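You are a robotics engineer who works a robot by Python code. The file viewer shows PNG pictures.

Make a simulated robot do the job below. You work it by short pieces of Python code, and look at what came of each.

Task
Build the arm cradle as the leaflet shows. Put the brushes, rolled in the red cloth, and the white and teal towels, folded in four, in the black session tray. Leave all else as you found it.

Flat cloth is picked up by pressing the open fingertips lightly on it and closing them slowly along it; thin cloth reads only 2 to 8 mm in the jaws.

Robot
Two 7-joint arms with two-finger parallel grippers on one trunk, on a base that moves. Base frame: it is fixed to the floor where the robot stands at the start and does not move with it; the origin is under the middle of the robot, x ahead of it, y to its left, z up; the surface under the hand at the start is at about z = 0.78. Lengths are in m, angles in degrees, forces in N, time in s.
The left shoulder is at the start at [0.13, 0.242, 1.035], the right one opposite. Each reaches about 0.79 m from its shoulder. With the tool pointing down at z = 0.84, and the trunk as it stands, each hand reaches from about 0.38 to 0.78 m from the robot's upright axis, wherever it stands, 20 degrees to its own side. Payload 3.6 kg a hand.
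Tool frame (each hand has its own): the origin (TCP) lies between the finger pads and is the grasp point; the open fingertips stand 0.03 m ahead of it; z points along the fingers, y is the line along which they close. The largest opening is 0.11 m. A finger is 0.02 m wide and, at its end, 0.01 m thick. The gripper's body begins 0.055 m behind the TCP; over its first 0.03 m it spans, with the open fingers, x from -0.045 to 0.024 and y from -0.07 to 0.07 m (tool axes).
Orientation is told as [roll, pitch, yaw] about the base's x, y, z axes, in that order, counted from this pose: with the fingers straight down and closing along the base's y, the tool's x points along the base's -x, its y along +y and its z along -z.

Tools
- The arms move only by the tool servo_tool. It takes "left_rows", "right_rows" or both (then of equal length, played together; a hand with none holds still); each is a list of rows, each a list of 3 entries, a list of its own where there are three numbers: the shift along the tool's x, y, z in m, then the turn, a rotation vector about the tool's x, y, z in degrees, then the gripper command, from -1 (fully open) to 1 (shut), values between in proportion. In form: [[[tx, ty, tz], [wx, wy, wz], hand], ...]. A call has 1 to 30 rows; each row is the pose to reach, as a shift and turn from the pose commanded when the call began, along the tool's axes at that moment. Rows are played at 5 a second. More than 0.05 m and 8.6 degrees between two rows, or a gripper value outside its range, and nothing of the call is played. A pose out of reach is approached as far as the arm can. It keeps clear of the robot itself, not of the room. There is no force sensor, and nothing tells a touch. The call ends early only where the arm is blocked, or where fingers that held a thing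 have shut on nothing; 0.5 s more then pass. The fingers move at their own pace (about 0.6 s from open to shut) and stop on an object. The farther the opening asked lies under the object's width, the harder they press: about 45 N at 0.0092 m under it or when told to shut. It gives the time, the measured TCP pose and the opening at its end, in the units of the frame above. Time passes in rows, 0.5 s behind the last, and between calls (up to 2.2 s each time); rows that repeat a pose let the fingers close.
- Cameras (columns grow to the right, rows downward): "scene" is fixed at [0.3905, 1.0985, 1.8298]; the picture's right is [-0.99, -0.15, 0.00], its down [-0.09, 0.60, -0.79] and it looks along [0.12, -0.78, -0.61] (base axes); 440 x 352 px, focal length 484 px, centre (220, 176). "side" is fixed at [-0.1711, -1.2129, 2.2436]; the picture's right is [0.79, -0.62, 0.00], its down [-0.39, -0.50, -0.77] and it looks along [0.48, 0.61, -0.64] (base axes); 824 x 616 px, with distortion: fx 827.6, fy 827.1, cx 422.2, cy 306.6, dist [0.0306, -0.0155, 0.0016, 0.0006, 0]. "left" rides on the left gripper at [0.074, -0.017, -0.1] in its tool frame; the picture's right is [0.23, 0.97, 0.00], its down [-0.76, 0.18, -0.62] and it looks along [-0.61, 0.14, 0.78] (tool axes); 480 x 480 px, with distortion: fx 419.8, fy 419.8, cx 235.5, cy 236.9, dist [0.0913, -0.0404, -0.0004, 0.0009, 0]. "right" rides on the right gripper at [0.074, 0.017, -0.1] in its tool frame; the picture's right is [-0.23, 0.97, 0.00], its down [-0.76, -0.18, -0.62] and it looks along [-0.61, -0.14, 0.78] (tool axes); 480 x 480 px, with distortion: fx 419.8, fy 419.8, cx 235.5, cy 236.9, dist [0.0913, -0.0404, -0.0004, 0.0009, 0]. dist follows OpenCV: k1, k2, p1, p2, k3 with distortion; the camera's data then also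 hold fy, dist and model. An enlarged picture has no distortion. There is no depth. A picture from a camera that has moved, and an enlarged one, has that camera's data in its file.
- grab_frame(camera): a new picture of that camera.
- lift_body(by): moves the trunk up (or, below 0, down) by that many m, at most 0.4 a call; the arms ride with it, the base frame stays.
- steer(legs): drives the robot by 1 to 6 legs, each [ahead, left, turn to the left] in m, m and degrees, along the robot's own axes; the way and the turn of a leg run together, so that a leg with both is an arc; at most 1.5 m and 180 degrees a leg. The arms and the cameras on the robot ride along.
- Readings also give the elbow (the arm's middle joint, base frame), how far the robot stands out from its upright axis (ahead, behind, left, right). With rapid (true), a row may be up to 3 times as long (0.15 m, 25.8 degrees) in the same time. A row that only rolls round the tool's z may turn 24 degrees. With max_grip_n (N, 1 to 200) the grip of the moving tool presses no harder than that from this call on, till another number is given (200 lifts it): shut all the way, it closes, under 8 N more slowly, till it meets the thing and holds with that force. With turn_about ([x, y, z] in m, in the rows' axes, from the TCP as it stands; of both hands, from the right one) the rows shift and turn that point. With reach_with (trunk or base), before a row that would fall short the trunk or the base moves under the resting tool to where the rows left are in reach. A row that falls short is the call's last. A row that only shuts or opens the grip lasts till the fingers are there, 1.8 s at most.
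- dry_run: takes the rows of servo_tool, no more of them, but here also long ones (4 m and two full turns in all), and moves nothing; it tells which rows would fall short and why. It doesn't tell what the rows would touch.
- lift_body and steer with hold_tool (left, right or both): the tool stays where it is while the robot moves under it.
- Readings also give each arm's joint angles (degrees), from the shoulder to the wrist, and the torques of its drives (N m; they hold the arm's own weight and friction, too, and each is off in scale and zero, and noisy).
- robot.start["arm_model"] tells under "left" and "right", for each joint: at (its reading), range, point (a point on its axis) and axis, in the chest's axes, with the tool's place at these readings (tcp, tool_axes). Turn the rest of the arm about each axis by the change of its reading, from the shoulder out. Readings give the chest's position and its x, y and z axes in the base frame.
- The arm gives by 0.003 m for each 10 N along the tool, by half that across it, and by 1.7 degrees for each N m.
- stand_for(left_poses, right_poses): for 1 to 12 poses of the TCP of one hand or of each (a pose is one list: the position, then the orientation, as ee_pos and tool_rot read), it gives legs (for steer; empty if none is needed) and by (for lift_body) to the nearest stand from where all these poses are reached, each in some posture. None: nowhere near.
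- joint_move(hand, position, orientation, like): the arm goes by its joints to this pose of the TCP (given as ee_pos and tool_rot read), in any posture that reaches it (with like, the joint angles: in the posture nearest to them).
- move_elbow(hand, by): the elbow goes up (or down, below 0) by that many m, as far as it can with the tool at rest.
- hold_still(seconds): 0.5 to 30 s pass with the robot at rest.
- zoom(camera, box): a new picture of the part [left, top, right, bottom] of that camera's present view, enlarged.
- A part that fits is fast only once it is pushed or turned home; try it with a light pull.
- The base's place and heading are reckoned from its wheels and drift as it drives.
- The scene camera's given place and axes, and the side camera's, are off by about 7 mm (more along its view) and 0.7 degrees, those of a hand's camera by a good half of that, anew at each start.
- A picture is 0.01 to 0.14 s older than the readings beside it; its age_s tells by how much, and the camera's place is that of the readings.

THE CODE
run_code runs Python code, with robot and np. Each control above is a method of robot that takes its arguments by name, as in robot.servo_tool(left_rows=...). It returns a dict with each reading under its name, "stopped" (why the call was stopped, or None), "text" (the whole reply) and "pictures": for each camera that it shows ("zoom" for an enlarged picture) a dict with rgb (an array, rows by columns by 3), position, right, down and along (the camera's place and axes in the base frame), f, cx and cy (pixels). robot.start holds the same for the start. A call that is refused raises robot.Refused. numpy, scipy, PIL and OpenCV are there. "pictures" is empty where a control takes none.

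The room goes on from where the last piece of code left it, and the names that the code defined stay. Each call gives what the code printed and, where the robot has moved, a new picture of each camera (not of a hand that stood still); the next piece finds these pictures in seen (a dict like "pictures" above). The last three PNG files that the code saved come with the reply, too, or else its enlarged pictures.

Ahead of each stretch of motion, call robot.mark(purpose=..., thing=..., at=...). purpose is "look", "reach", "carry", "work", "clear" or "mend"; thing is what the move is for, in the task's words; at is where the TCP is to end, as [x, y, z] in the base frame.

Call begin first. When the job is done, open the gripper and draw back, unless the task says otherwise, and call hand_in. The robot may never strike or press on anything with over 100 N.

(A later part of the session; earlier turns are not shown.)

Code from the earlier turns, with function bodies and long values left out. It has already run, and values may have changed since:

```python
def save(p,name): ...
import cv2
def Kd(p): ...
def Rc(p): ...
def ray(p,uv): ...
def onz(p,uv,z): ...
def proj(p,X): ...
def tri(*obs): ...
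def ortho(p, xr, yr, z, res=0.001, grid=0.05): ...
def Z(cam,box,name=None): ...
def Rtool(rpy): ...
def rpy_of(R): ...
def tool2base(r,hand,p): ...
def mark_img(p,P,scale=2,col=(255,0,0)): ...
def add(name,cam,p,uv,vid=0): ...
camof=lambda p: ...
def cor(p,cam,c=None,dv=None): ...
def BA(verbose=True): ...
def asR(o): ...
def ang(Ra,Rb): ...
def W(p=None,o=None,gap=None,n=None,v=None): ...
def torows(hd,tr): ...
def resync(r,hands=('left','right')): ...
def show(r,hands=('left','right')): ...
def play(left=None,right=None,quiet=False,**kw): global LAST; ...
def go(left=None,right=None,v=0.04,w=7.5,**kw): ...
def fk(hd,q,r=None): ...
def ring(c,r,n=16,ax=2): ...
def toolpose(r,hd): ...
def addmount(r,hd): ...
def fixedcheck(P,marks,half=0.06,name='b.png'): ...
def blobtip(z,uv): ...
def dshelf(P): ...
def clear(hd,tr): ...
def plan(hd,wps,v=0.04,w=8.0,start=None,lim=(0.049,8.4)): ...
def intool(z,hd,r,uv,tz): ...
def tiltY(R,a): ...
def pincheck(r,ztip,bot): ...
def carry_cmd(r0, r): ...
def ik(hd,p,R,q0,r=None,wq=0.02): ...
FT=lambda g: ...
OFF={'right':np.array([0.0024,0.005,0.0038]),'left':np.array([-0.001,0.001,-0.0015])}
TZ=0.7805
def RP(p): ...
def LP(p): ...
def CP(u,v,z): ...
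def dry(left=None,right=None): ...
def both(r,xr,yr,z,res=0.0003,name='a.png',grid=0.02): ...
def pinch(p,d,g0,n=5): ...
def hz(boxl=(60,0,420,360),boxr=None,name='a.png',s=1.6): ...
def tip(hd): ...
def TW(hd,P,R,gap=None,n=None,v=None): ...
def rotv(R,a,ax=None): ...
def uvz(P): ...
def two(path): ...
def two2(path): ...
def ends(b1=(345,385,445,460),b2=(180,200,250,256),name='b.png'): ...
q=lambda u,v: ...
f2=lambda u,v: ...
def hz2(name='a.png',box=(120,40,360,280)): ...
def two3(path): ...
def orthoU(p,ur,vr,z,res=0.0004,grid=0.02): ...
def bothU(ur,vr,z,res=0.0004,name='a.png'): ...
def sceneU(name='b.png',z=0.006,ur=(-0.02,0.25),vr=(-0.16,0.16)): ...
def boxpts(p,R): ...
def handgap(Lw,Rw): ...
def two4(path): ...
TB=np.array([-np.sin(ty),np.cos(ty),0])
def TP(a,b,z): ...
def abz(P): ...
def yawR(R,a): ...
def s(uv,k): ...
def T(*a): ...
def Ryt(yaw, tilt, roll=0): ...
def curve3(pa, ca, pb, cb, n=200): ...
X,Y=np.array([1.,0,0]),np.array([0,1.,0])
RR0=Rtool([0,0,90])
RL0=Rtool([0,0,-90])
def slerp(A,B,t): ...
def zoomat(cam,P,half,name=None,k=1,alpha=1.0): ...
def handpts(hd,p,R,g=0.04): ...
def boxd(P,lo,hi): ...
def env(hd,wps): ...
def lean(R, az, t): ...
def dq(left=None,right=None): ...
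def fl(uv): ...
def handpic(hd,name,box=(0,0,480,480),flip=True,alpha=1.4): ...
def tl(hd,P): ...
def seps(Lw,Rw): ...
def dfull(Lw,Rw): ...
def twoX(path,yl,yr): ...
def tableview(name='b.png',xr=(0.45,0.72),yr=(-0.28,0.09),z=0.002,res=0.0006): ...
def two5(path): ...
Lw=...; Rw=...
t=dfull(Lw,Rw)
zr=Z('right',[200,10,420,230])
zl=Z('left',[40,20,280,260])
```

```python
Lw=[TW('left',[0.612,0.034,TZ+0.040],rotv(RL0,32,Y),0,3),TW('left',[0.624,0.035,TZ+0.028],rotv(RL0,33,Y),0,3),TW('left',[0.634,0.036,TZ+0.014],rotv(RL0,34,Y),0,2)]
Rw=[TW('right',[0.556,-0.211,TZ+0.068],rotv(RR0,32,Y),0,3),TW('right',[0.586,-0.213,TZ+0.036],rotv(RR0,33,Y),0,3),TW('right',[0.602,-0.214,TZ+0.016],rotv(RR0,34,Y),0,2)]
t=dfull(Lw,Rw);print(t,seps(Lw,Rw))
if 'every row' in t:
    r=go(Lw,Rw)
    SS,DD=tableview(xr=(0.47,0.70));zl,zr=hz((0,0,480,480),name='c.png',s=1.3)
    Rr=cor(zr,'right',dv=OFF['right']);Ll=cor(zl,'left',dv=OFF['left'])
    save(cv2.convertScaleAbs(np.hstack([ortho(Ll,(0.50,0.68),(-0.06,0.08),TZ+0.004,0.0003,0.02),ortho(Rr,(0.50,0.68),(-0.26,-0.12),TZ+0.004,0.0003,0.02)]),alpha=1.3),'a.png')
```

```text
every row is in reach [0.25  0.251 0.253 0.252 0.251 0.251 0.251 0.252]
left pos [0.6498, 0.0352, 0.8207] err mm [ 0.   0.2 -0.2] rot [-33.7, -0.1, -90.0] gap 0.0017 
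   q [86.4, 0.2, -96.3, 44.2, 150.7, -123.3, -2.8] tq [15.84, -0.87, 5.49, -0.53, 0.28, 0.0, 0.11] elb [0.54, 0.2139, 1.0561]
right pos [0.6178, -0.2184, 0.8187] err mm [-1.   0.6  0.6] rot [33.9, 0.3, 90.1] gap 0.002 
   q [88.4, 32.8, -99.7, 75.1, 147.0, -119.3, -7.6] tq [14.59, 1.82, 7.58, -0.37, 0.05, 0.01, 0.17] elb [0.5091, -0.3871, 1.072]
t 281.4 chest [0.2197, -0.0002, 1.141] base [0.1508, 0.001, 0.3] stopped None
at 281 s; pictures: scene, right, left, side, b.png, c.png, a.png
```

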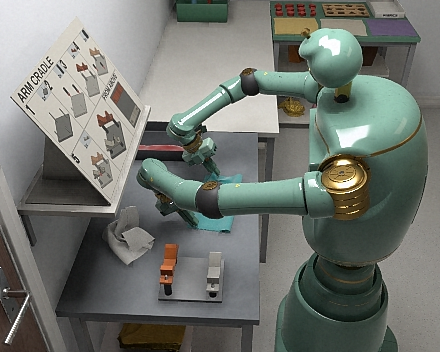

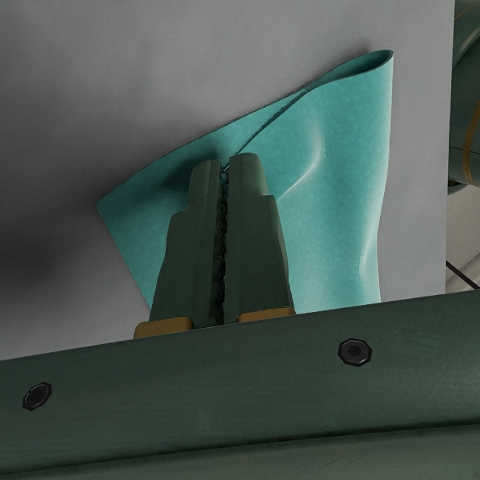

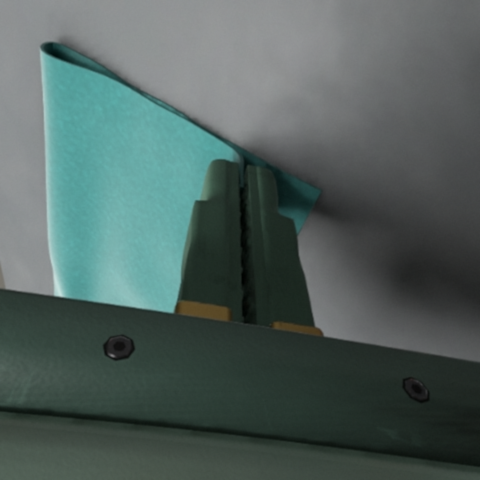

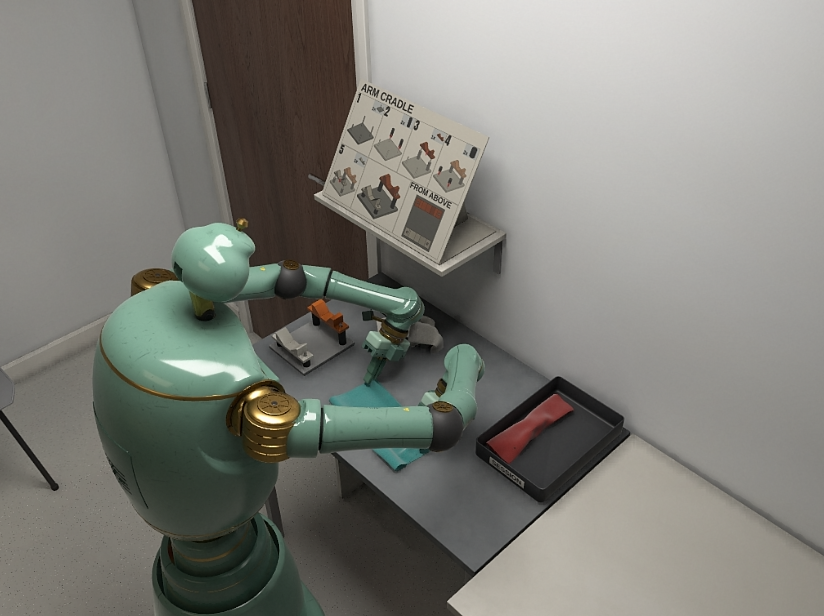

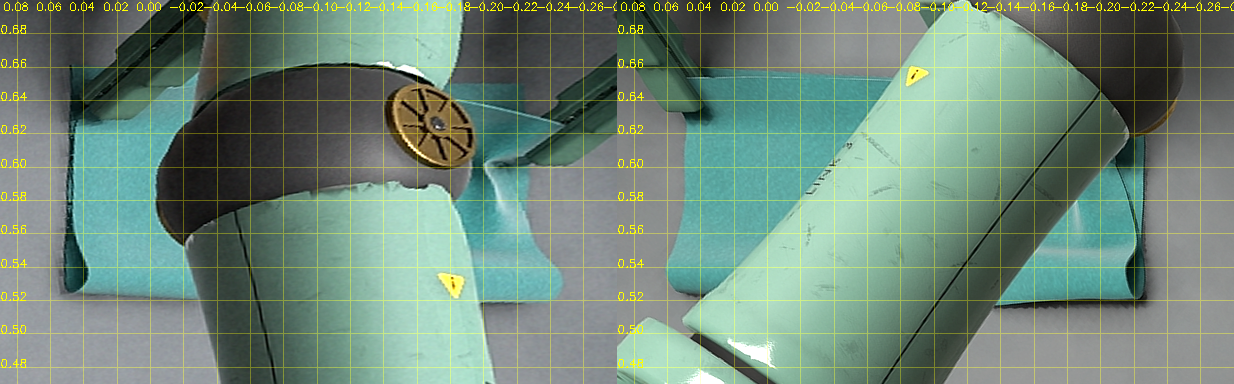

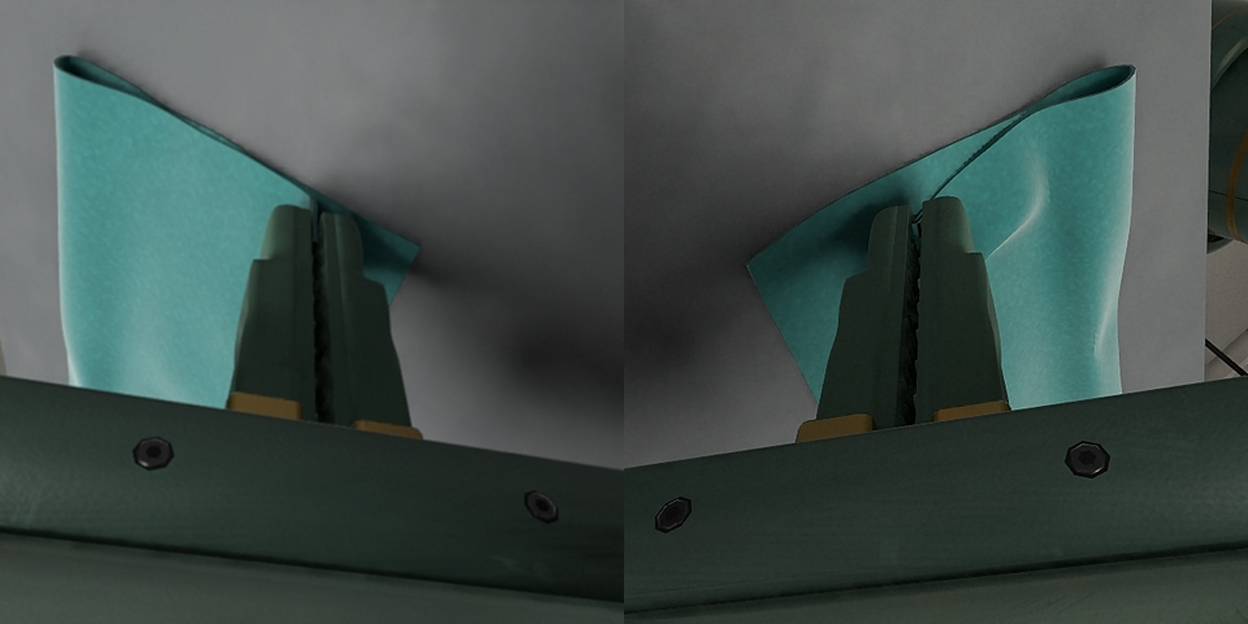

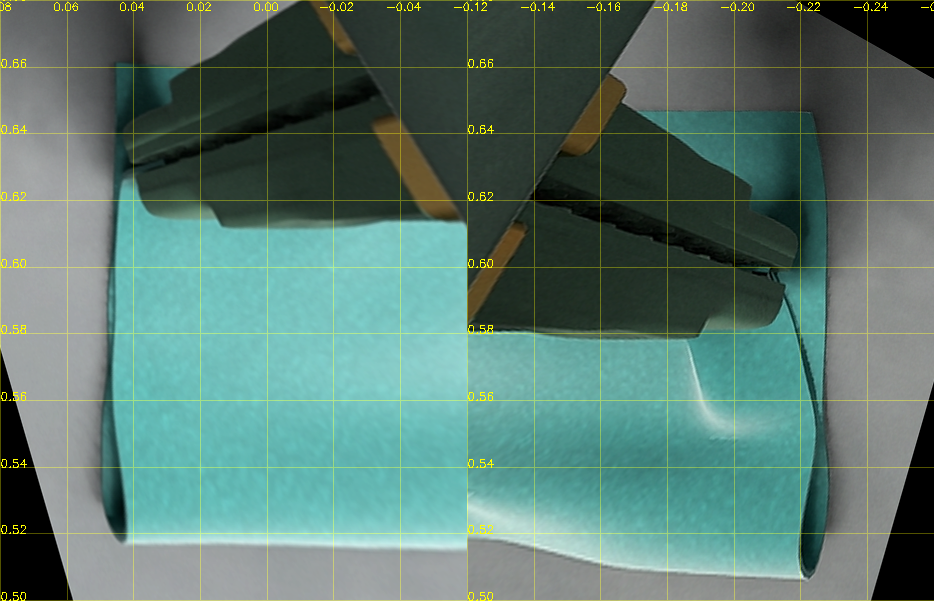

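```python
Lw=[TW('left',[0.629,0.036,TZ+0.018],rotv(RL0,34,Y),0.02,2),TW('left',[0.660,0.037,TZ+0.024],rotv(RL0,34,Y),0.02,3),TW('left',[0.668,0.05,TZ+0.06],rotv(RL0,24,Y),0.03,2),TW('left',[0.62,0.10,TZ+0.12],rotv(RL0,0,Y),0.03,4)]
Rw=[TW('right',[0.595,-0.214,TZ+0.021],rotv(RR0,34,Y),0.022,2),TW('right',[0.640,-0.216,TZ+0.028],rotv(RR0,34,Y),0.022,3),TW('right',[0.655,-0.21,TZ+0.065],rotv(RR0,24,Y),0.03,2),TW('right',[0.62,-0.16,TZ+0.10],Ryt(45,0),0.05,6),TW('right',[0.588,-0.09,TZ+0.085],Ryt(-2,0),0.066,6)]
t=dfull(Lw,Rw);print(t,handgap(Lw,Rw).min());o=env('left',Lw);o=env('right',Rw)
if 'every row' in t:
    robot.mark(purpose='clear',thing='teal towel',at=Lw[-1]['p'].round(3).tolist())
    r=go(Lw[:3],Rw[:3])
    SS,DD=tableview('b0.png',xr=(0.47,0.70))
    robot.mark(purpose='reach',thing='teal towel',at=TW('right',[0.588,-0.09,TZ+0.002],Ryt(-2,0))['p'].round(3).tolist())
    r=go(Lw[3:],Rw[3:])
    SS,DD=tableview(xr=(0.47,0.70));zl=Z('left',[0,0,480,480]);zr=Z('right',[0,0,480,480])
    Rr=cor(zr,'right',dv=OFF['right']);Ll=cor(zl,'left',dv=OFF['left'])
    save(cv2.convertScaleAbs(np.vstack([ortho(Ll,(0.50,0.69),(-0.26,0.08),TZ+0.004,0.0004,0.02),ortho(Rr,(0.50,0.69),(-0.26,0.08),TZ+0.004,0.0004,0.02)]),alpha=1.3),'a.png')
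```

```text
every row is in reach 0.079
left min cradle 0.033 table 0.007 tray 0.280 shelf 0.021
right min cradle 0.194 table 0.009 tray 0.052 shelf 0.093
left pos [0.6797, 0.0489, 0.8696] err mm [ 0.5 -0.1  0.2] rot [-24.0, 0.2, -89.9] gap 0.0299 
   q [90.6, 6.0, -89.8, 54.4, 142.7, -123.1, 2.2] tq [16.83, -1.19, 6.21, -0.02, 0.39, -0.09, 0.08] elb [0.5461, 0.245, 1.0819]
right pos [0.6662, -0.2147, 0.8699] err mm [-1.   0.3  0.3] rot [24.0, 0.0, 90.0] gap 0.0296 
   q [94.3, 32.3, -96.6, 74.3, 143.7, -119.0, -7.7] tq [15.65, 1.32, 7.68, -1.2, 0.09, -0.17, 0.14] elb [0.5151, -0.384, 1.1021]
t 283.3 chest [0.2198, -0.0004, 1.1414] base [0.1507, 0.001, 0.3] stopped None
left pos [0.6198, 0.0991, 0.9322] err mm [0.8 0.1 0.2] rot [-0.3, 0.0, -89.9] gap 0.0299 
   q [97.8, 29.9, -88.9, 106.1, 123.0, -110.0, 21.8] tq [13.45, 0.39, 8.1, -0.2, 0.08, -0.03, 0.13] elb [0.523, 0.372, 1.1228]
right pos [0.5868, -0.0945, 0.8919] err mm [-1.2  0.5 -0.3] rot [-0.1, -0.2, -2.2] gap 0.0667 
   q [109.5, 27.8, -110.3, 112.7, 115.4, -85.7, 110.6] tq [12.42, 1.14, 8.29, -1.38, -0.22, 0.0, 0.06] elb [0.5249, -0.363, 1.171]
t 286.6 chest [0.2196, -0.0002, 1.1414] base [0.1508, 0.001, 0.3] stopped None
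at 287 s; pictures: scene, right, left, side, b0.png, b.png, a.png
```

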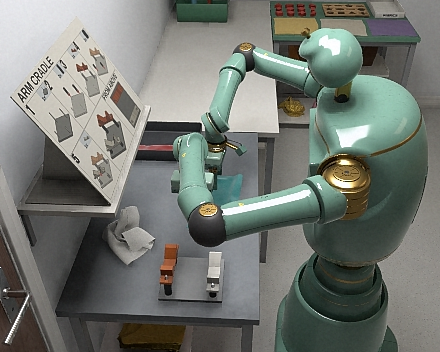

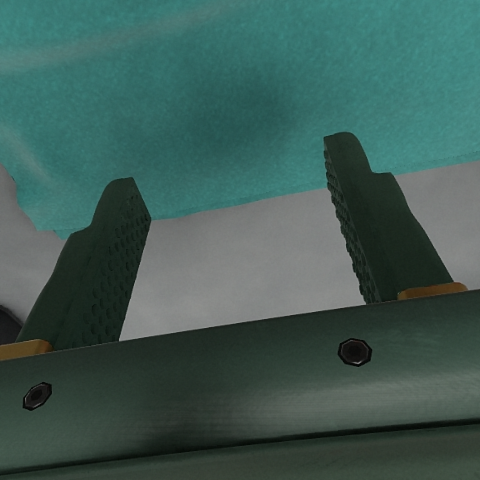

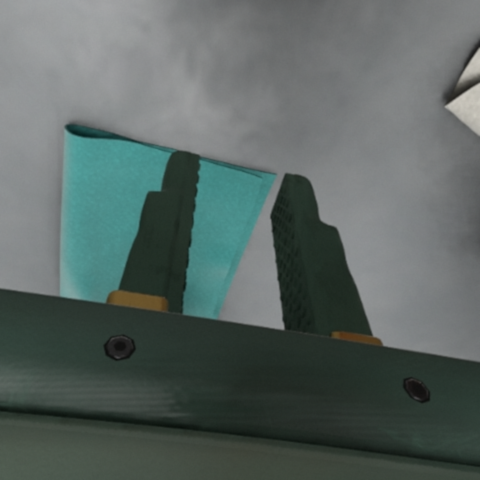

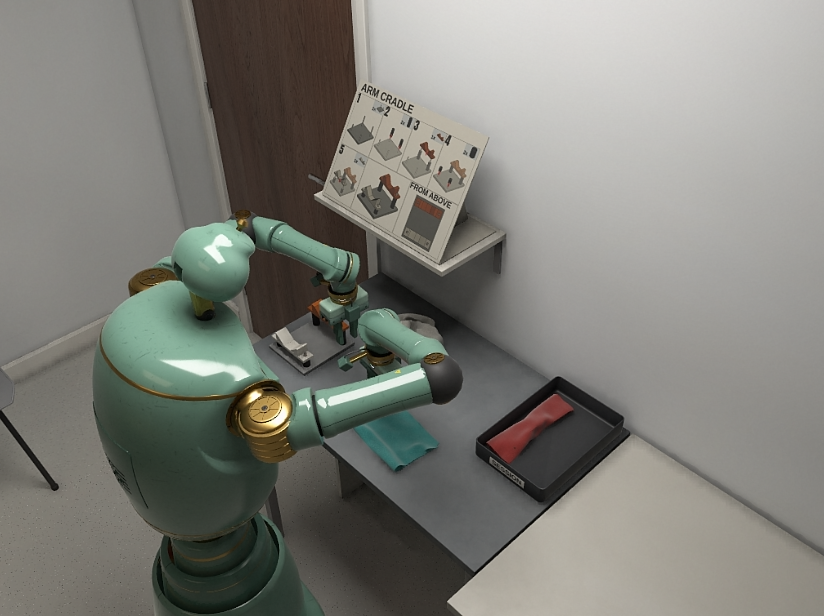

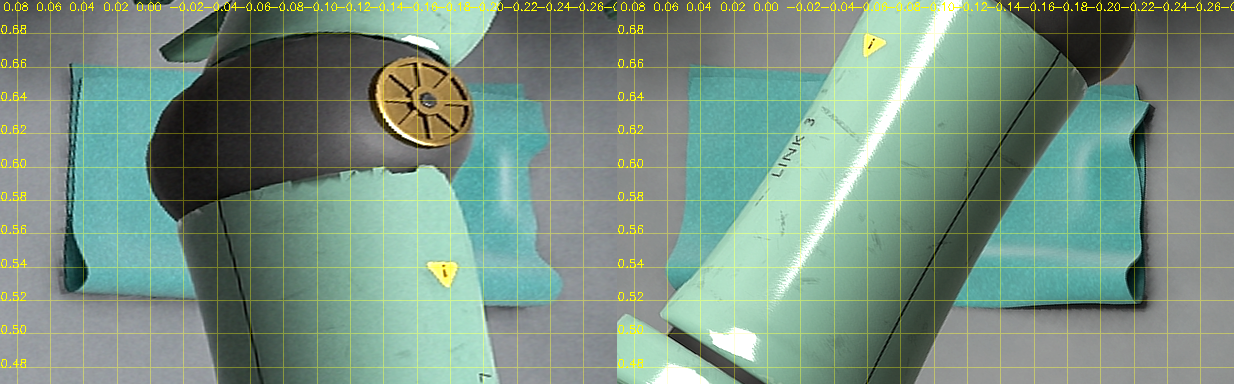

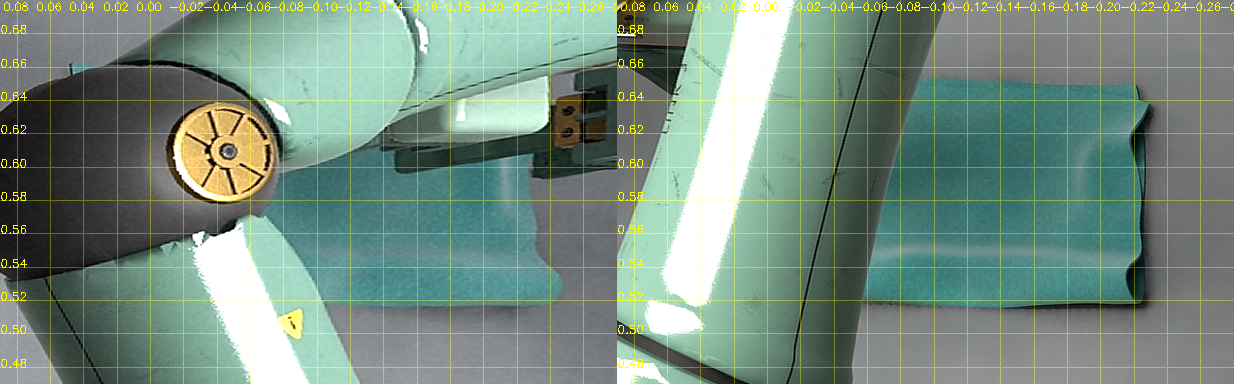

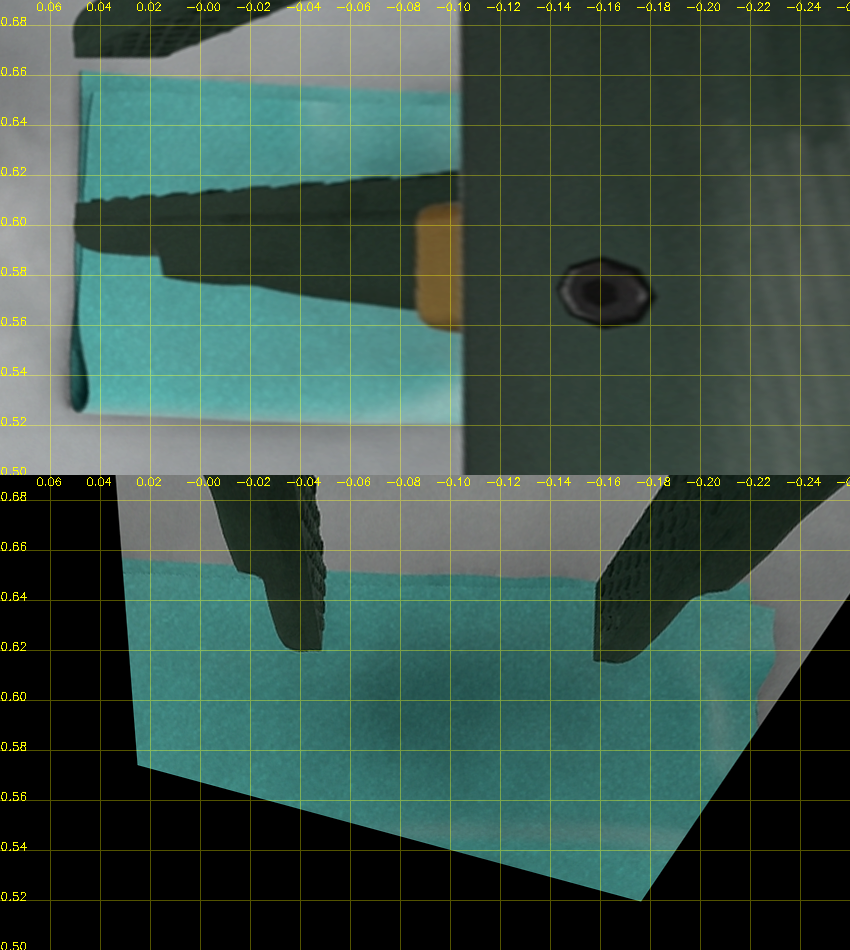

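```python
RP2=Ryt(-2,0);Pm=np.array([0.586,-0.0885,TZ])
Rw=[TW('right',Pm+[0,0,0.015],RP2,0.066,3),TW('right',Pm+[0,0,0.005],RP2,0.066,1),TW('right',Pm+[0,0,0.0005],RP2,0.066,2),TW('right',Pm+[0,0,0.0005],RP2,0.04,6)]
r=go(None,Rw)
SS,DD=tableview(xr=(0.47,0.70));zl=Z('left',[0,0,480,480]);Ll=cor(zl,'left',dv=OFF['left']);Rr=handpic('right','c.png',flip=False,alpha=1.3)
save(cv2.convertScaleAbs(ortho(Ll,(0.50,0.69),(-0.12,0.08),TZ+0.004,0.0003,0.02),alpha=1.3),'a.png')
```

```text
right pos [0.5851, -0.0932, 0.8096] err mm [-0.9  0.3  1.9] rot [-0.2, 0.0, -1.7] gap 0.0397 
   q [98.8, 25.5, -113.5, 107.6, 102.9, -80.0, 109.0] tq [11.45, 0.46, 6.85, -0.23, -0.11, 0.28, 0.12] elb [0.531, -0.3519, 1.1149]
t 299.9 chest [0.2193, -0.0002, 1.1414] base [0.1508, 0.001, 0.3] stopped None
at 300 s; pictures: scene, right, side, b.png, c.png, a.png
```

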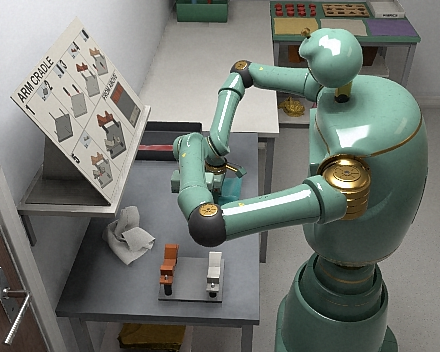

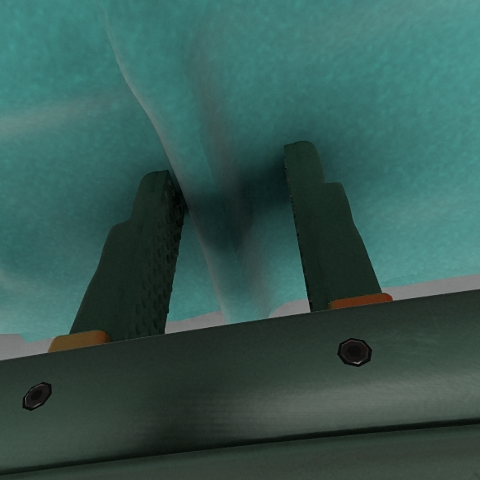

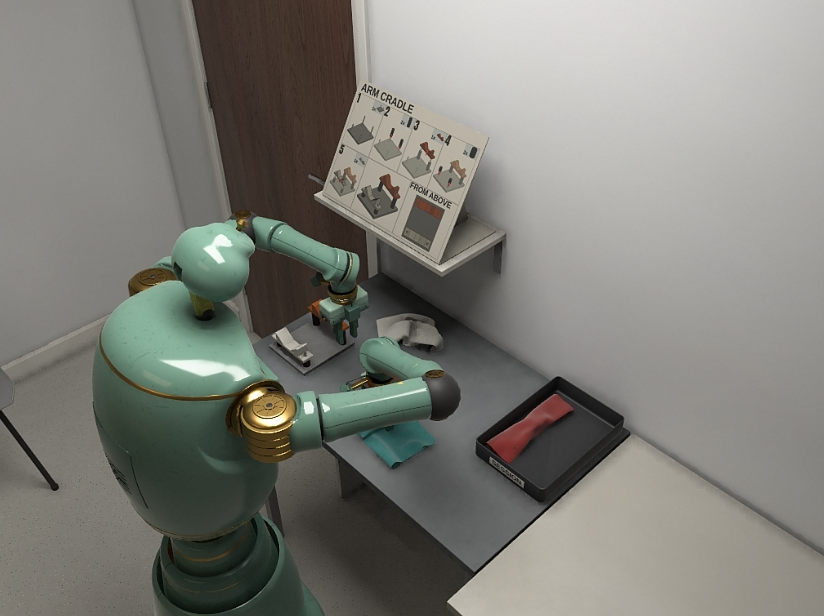

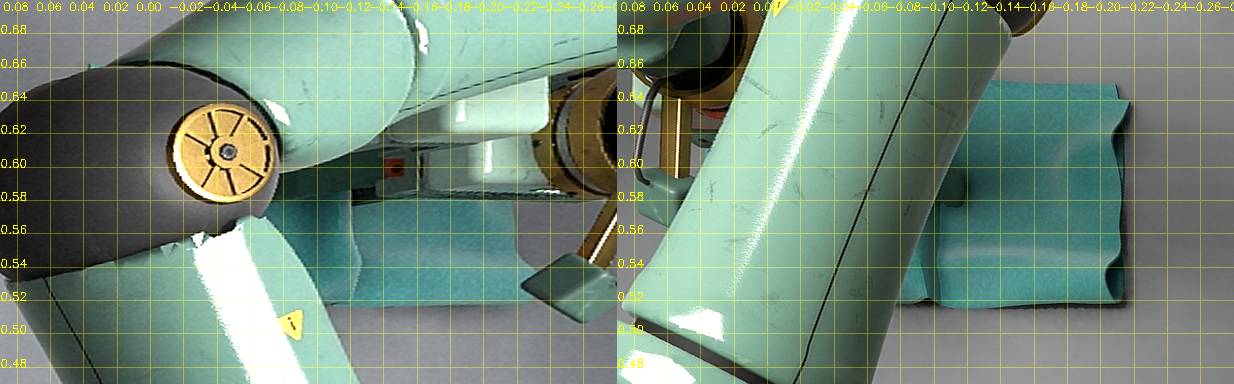

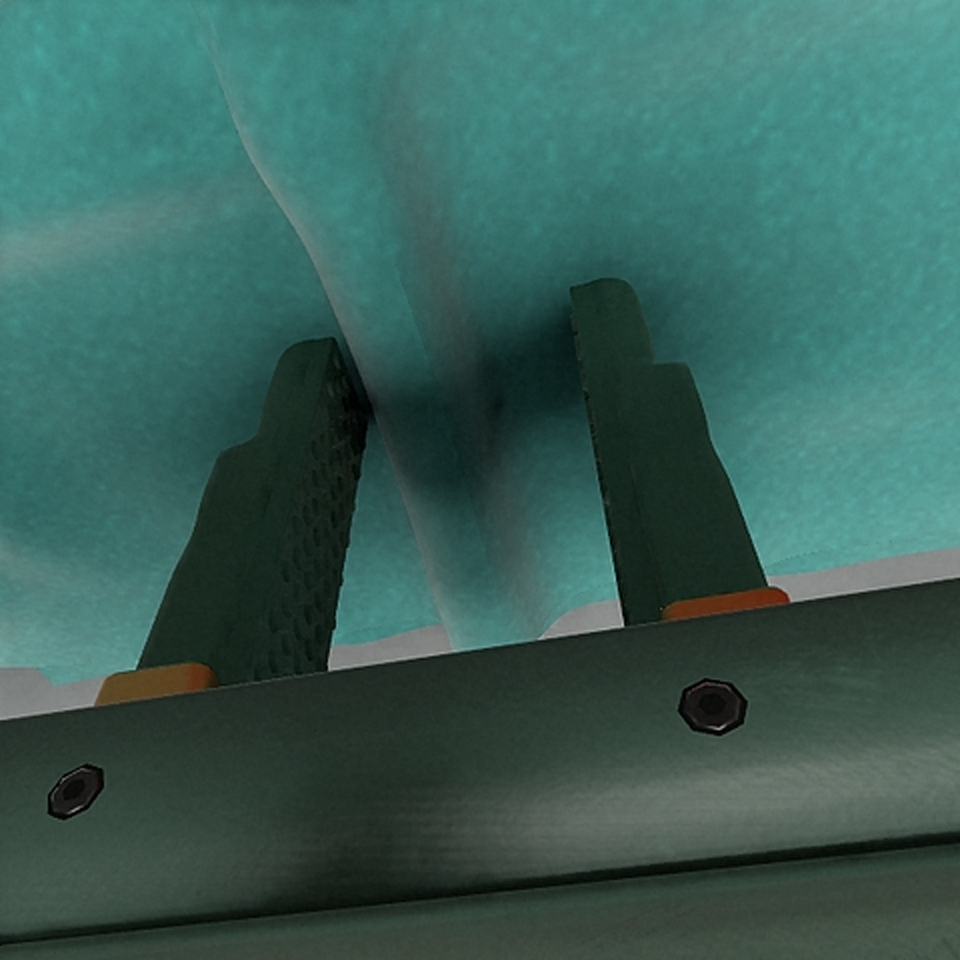

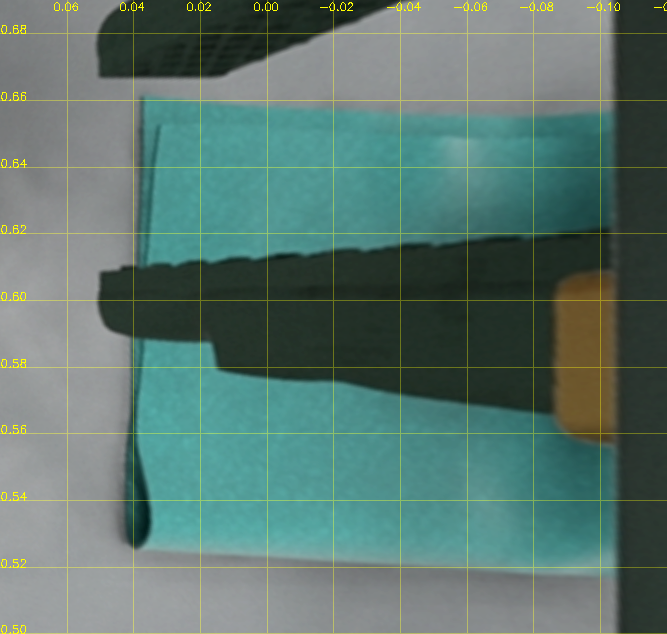

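```python
r=go(None,[TW('right',Pm+[0,0,0.0005],RP2,0.014,6),TW('right',Pm+[0,0,0.0008],RP2,0.0,1),TW('right',Pm+[0,0,0.001],RP2,0.0,1)])
SS,DD=tableview(xr=(0.47,0.70));zl=Z('left',[0,0,480,480]);Ll=cor(zl,'left',dv=OFF['left']);Rr=handpic('right','c.png',flip=False,alpha=1.3)
save(cv2.convertScaleAbs(ortho(Ll,(0.50,0.69),(-0.12,0.08),TZ+0.004,0.0003,0.02),alpha=1.3),'a.png')
```

```text
right pos [0.5852, -0.0934, 0.8098] err mm [-0.8  0.1  1.6] rot [-0.1, -0.2, -1.8] gap 0.0029 
   q [98.8, 25.7, -113.5, 107.8, 102.6, -79.9, 109.2] tq [11.35, 0.83, 6.64, -0.31, -0.15, 0.09, 0.13] elb [0.53, -0.3531, 1.1151]
t 312.5 chest [0.2193, -0.0001, 1.1414] base [0.1508, 0.001, 0.3] stopped None
at 313 s; pictures: scene, right, side, b.png, c.png, a.png
```

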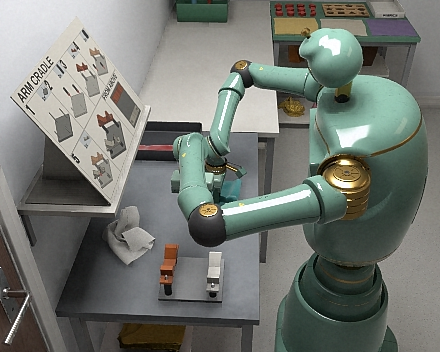

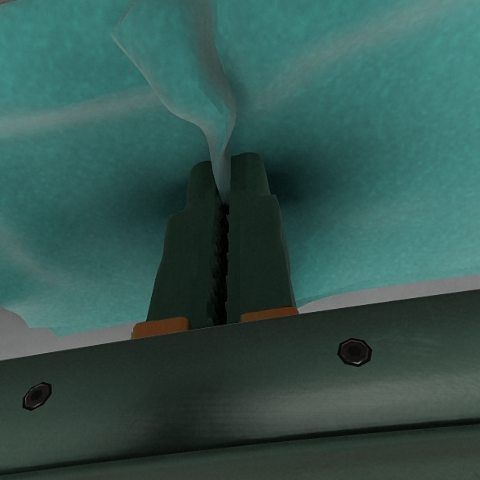

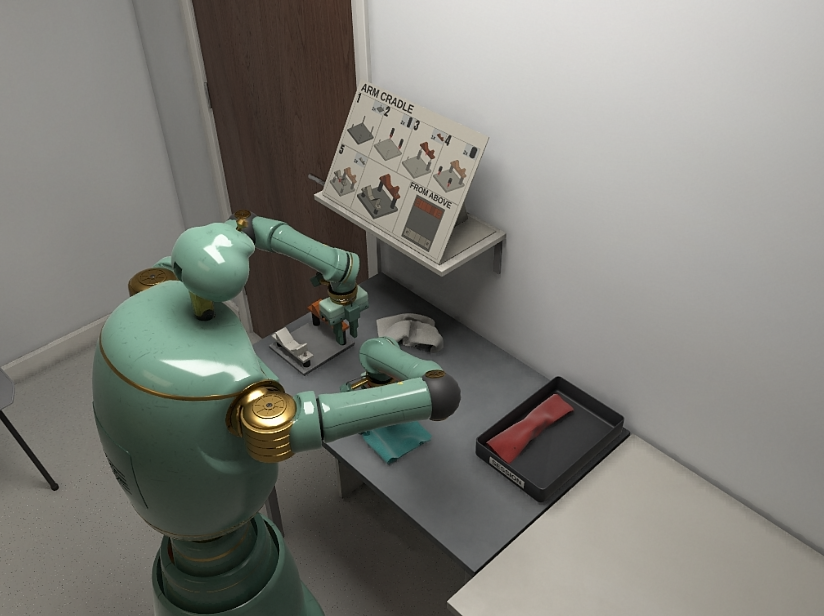

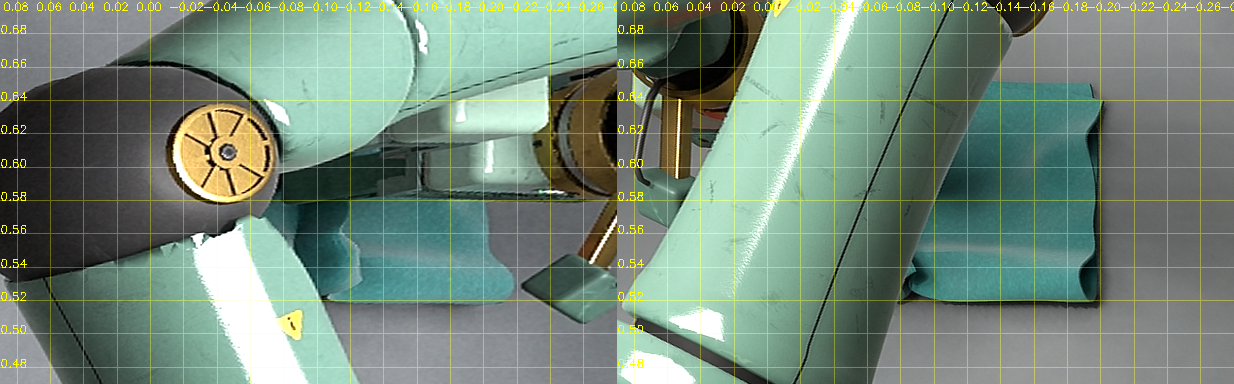

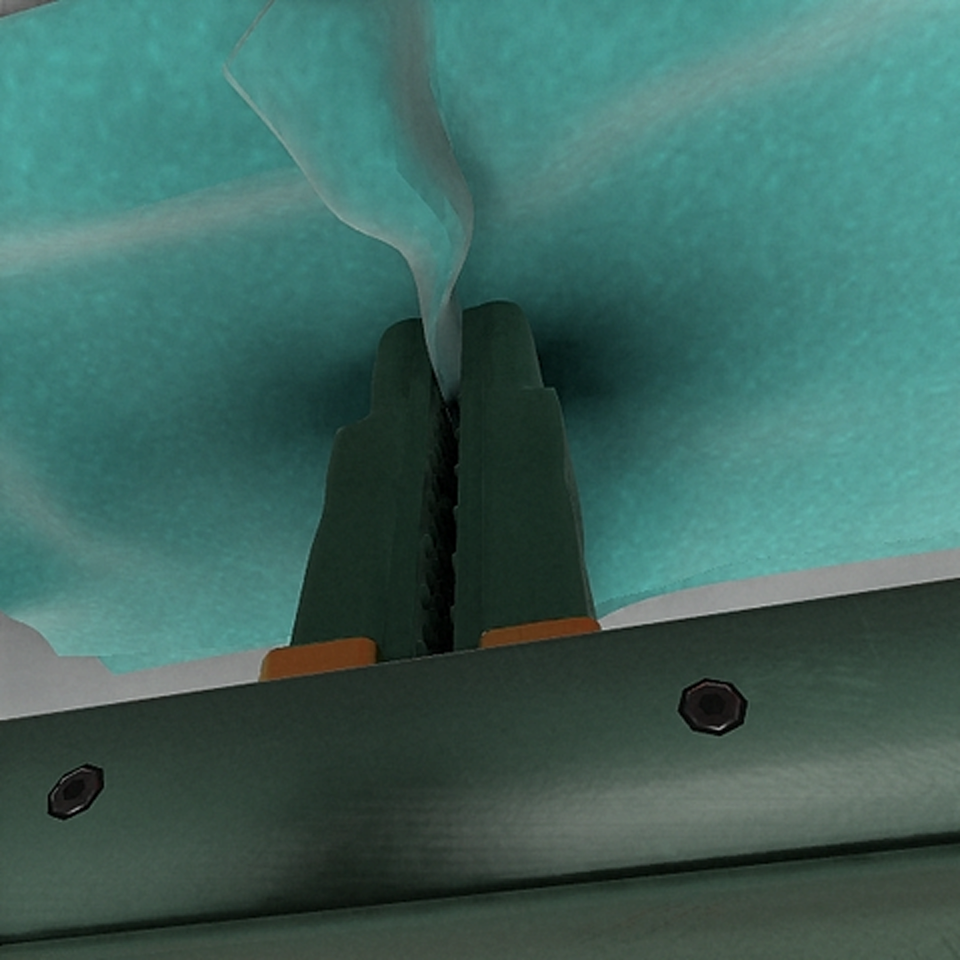

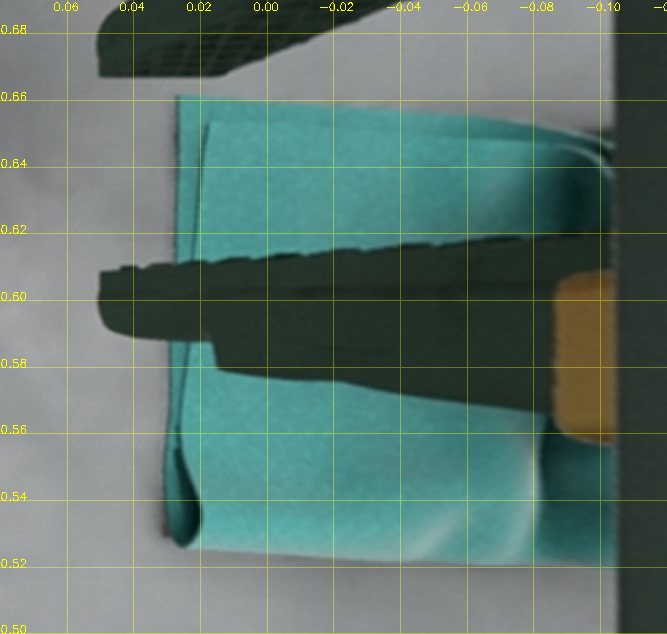

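```python
RRT=Rtool([0,0,95.4])
def tw(a,b,z,tilt,g=0,n=None,R=None): return TW('right',TP(a,b,z),rotv(RRT if R is None else R,-tilt,TB),g,n)
Rw1=[TW('right',Pm+[0,0,0.04],RP2,0.0,3),TW('right',Pm+[0.005,-0.015,0.15],Ryt(10,0),0.0,5)]
Rw2=[TW('right',[0.74,-0.28,TZ+0.20],rotv(Ryt(58,0),-22,TB),0.0,8),tw(0.10,-0.012,0.19,48,0,8)]
Rw3=[tw(0.122,-0.015,0.125,50,0,3),tw(0.085,-0.02,0.075,48,0,3),tw(0.02,-0.025,0.022,42,0,4)]
t=dfull(None,Rw1+Rw2+Rw3);print(t);o=env('right',Rw1+Rw2+Rw3)
robot.mark(purpose='carry',thing='teal towel',at=Rw3[-1]['p'].round(3).tolist())
r=go(None,Rw1)
SS=zoomat('scene',[0.59,-0.10,0.87],0.10,'a.png',2.2,1.5);DD=zoomat('side',[0.59,-0.10,0.86],0.11,'b.png',1.2,1.8);Ll=handpic('left','c.png')
```

```text
every row is in reach
right min cradle 0.178 table 0.014 tray 0.034 shelf 0.127
right pos [0.5901, -0.1086, 0.9578] err mm [-0.9 -0.1  0.6] rot [0.1, 0.1, 9.9] gap 0.0029 
   q [116.9, 31.5, -106.5, 114.0, 126.9, -92.3, 97.2] tq [12.74, 0.01, 7.85, -2.25, -0.14, -0.12, 0.11] elb [0.5111, -0.3809, 1.207]
t 314.6 chest [0.2195, -0.0001, 1.1414] base [0.1508, 0.001, 0.3] stopped None
at 316 s; pictures: scene, right, side, a.png, b.png, c.png
```

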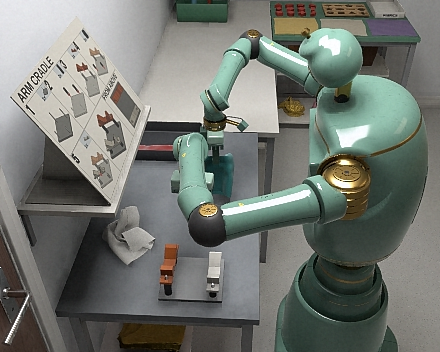

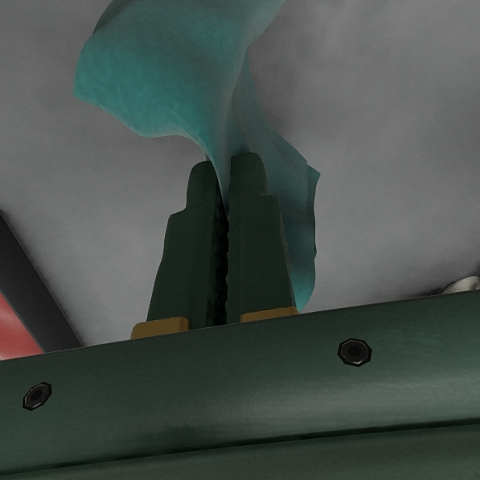

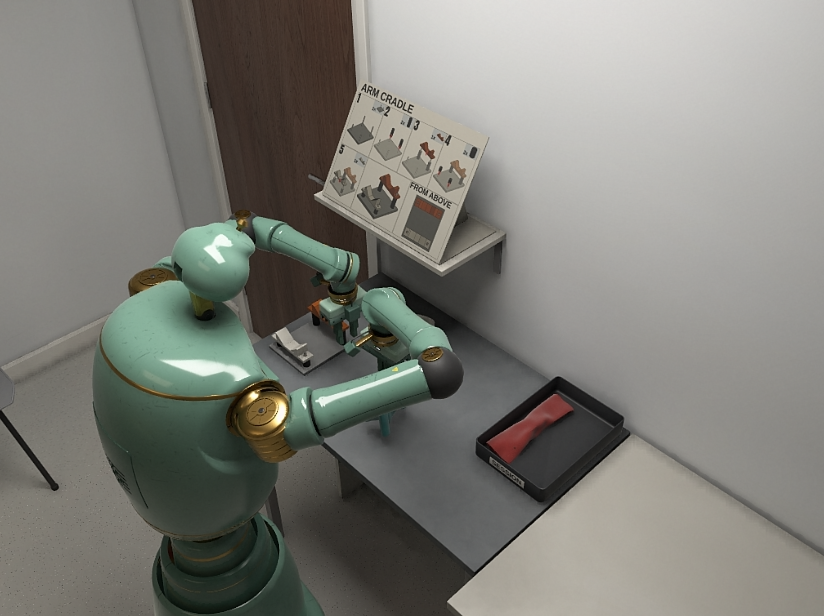

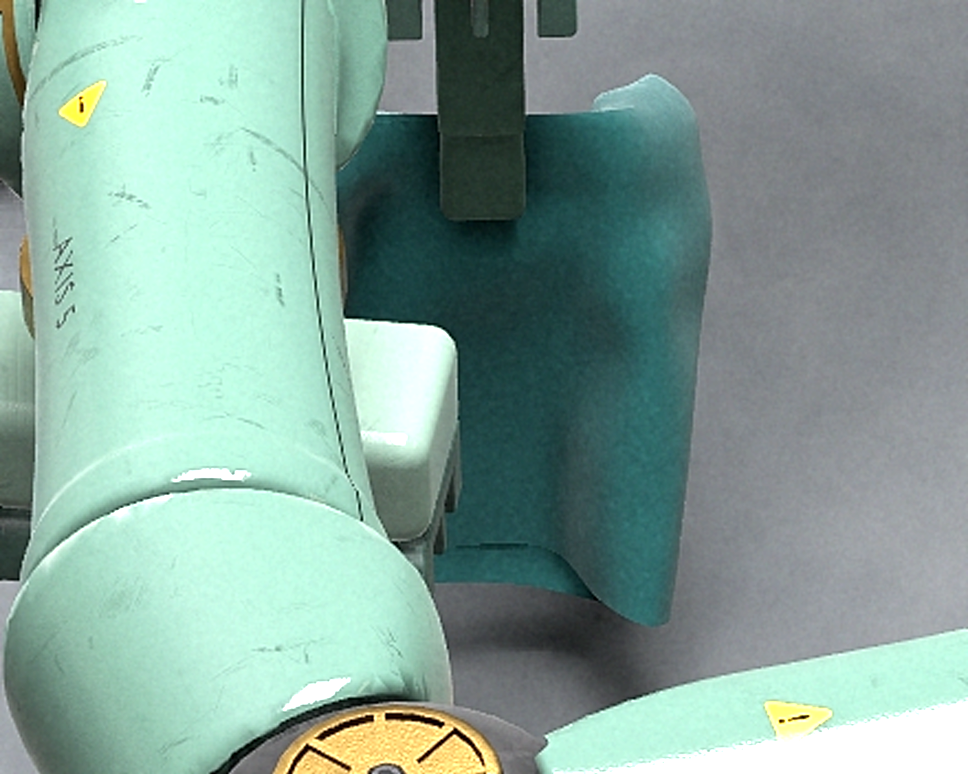

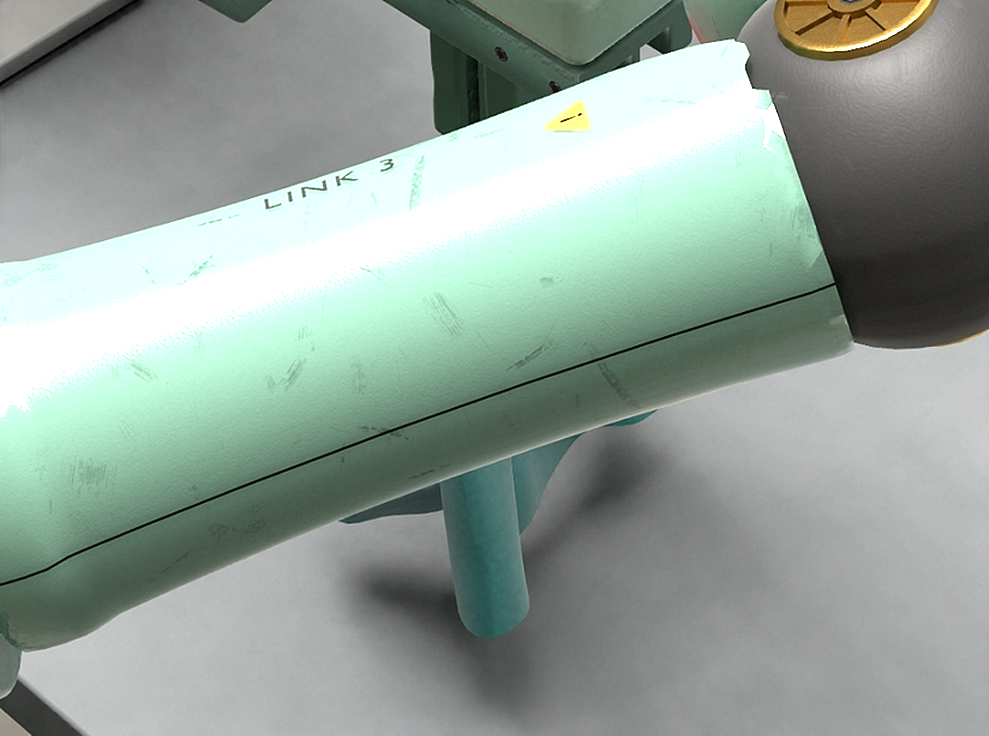

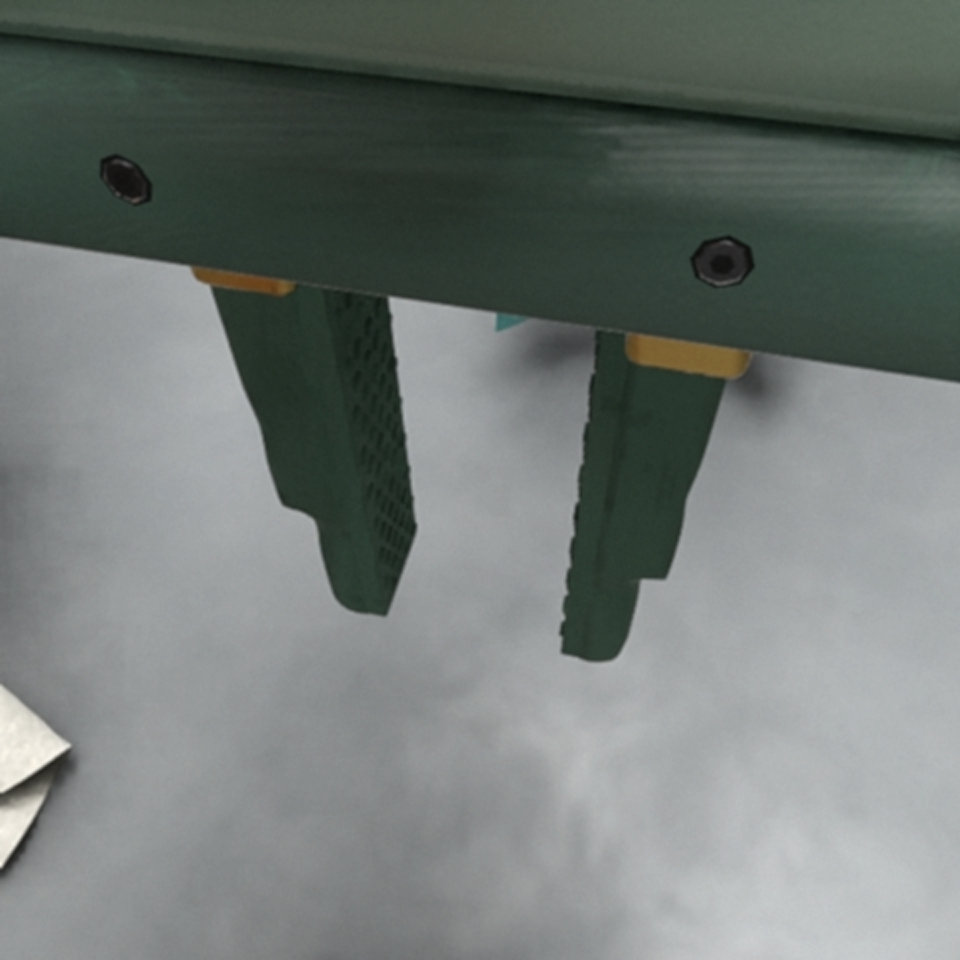

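```python
r=go(None,Rw2)
SS=zoomat('scene',[0.92,-0.39,0.92],0.12,'a.png',2.2,1.5);DD=zoomat('side',[0.92,-0.39,0.89],0.13,'b.png',1.2,1.8);Rr=handpic('right','c.png',flip=False)
```

```text
right pos [0.926, -0.3902, 0.9876] err mm [-0.5  0.4  0.3] rot [-48.0, -0.2, 95.2] gap 0.0029 
   q [94.1, 39.7, -78.7, 49.1, 91.2, -50.9, -71.4] tq [17.16, 1.1, 6.94, 0.12, -0.34, 0.61, 0.08] elb [0.4958, -0.419, 1.1121]
t 320.3 chest [0.2198, -0.0002, 1.141] base [0.1508, 0.001, 0.3] stopped None
at 321 s; pictures: scene, right, side, a.png, b.png, c.png
```

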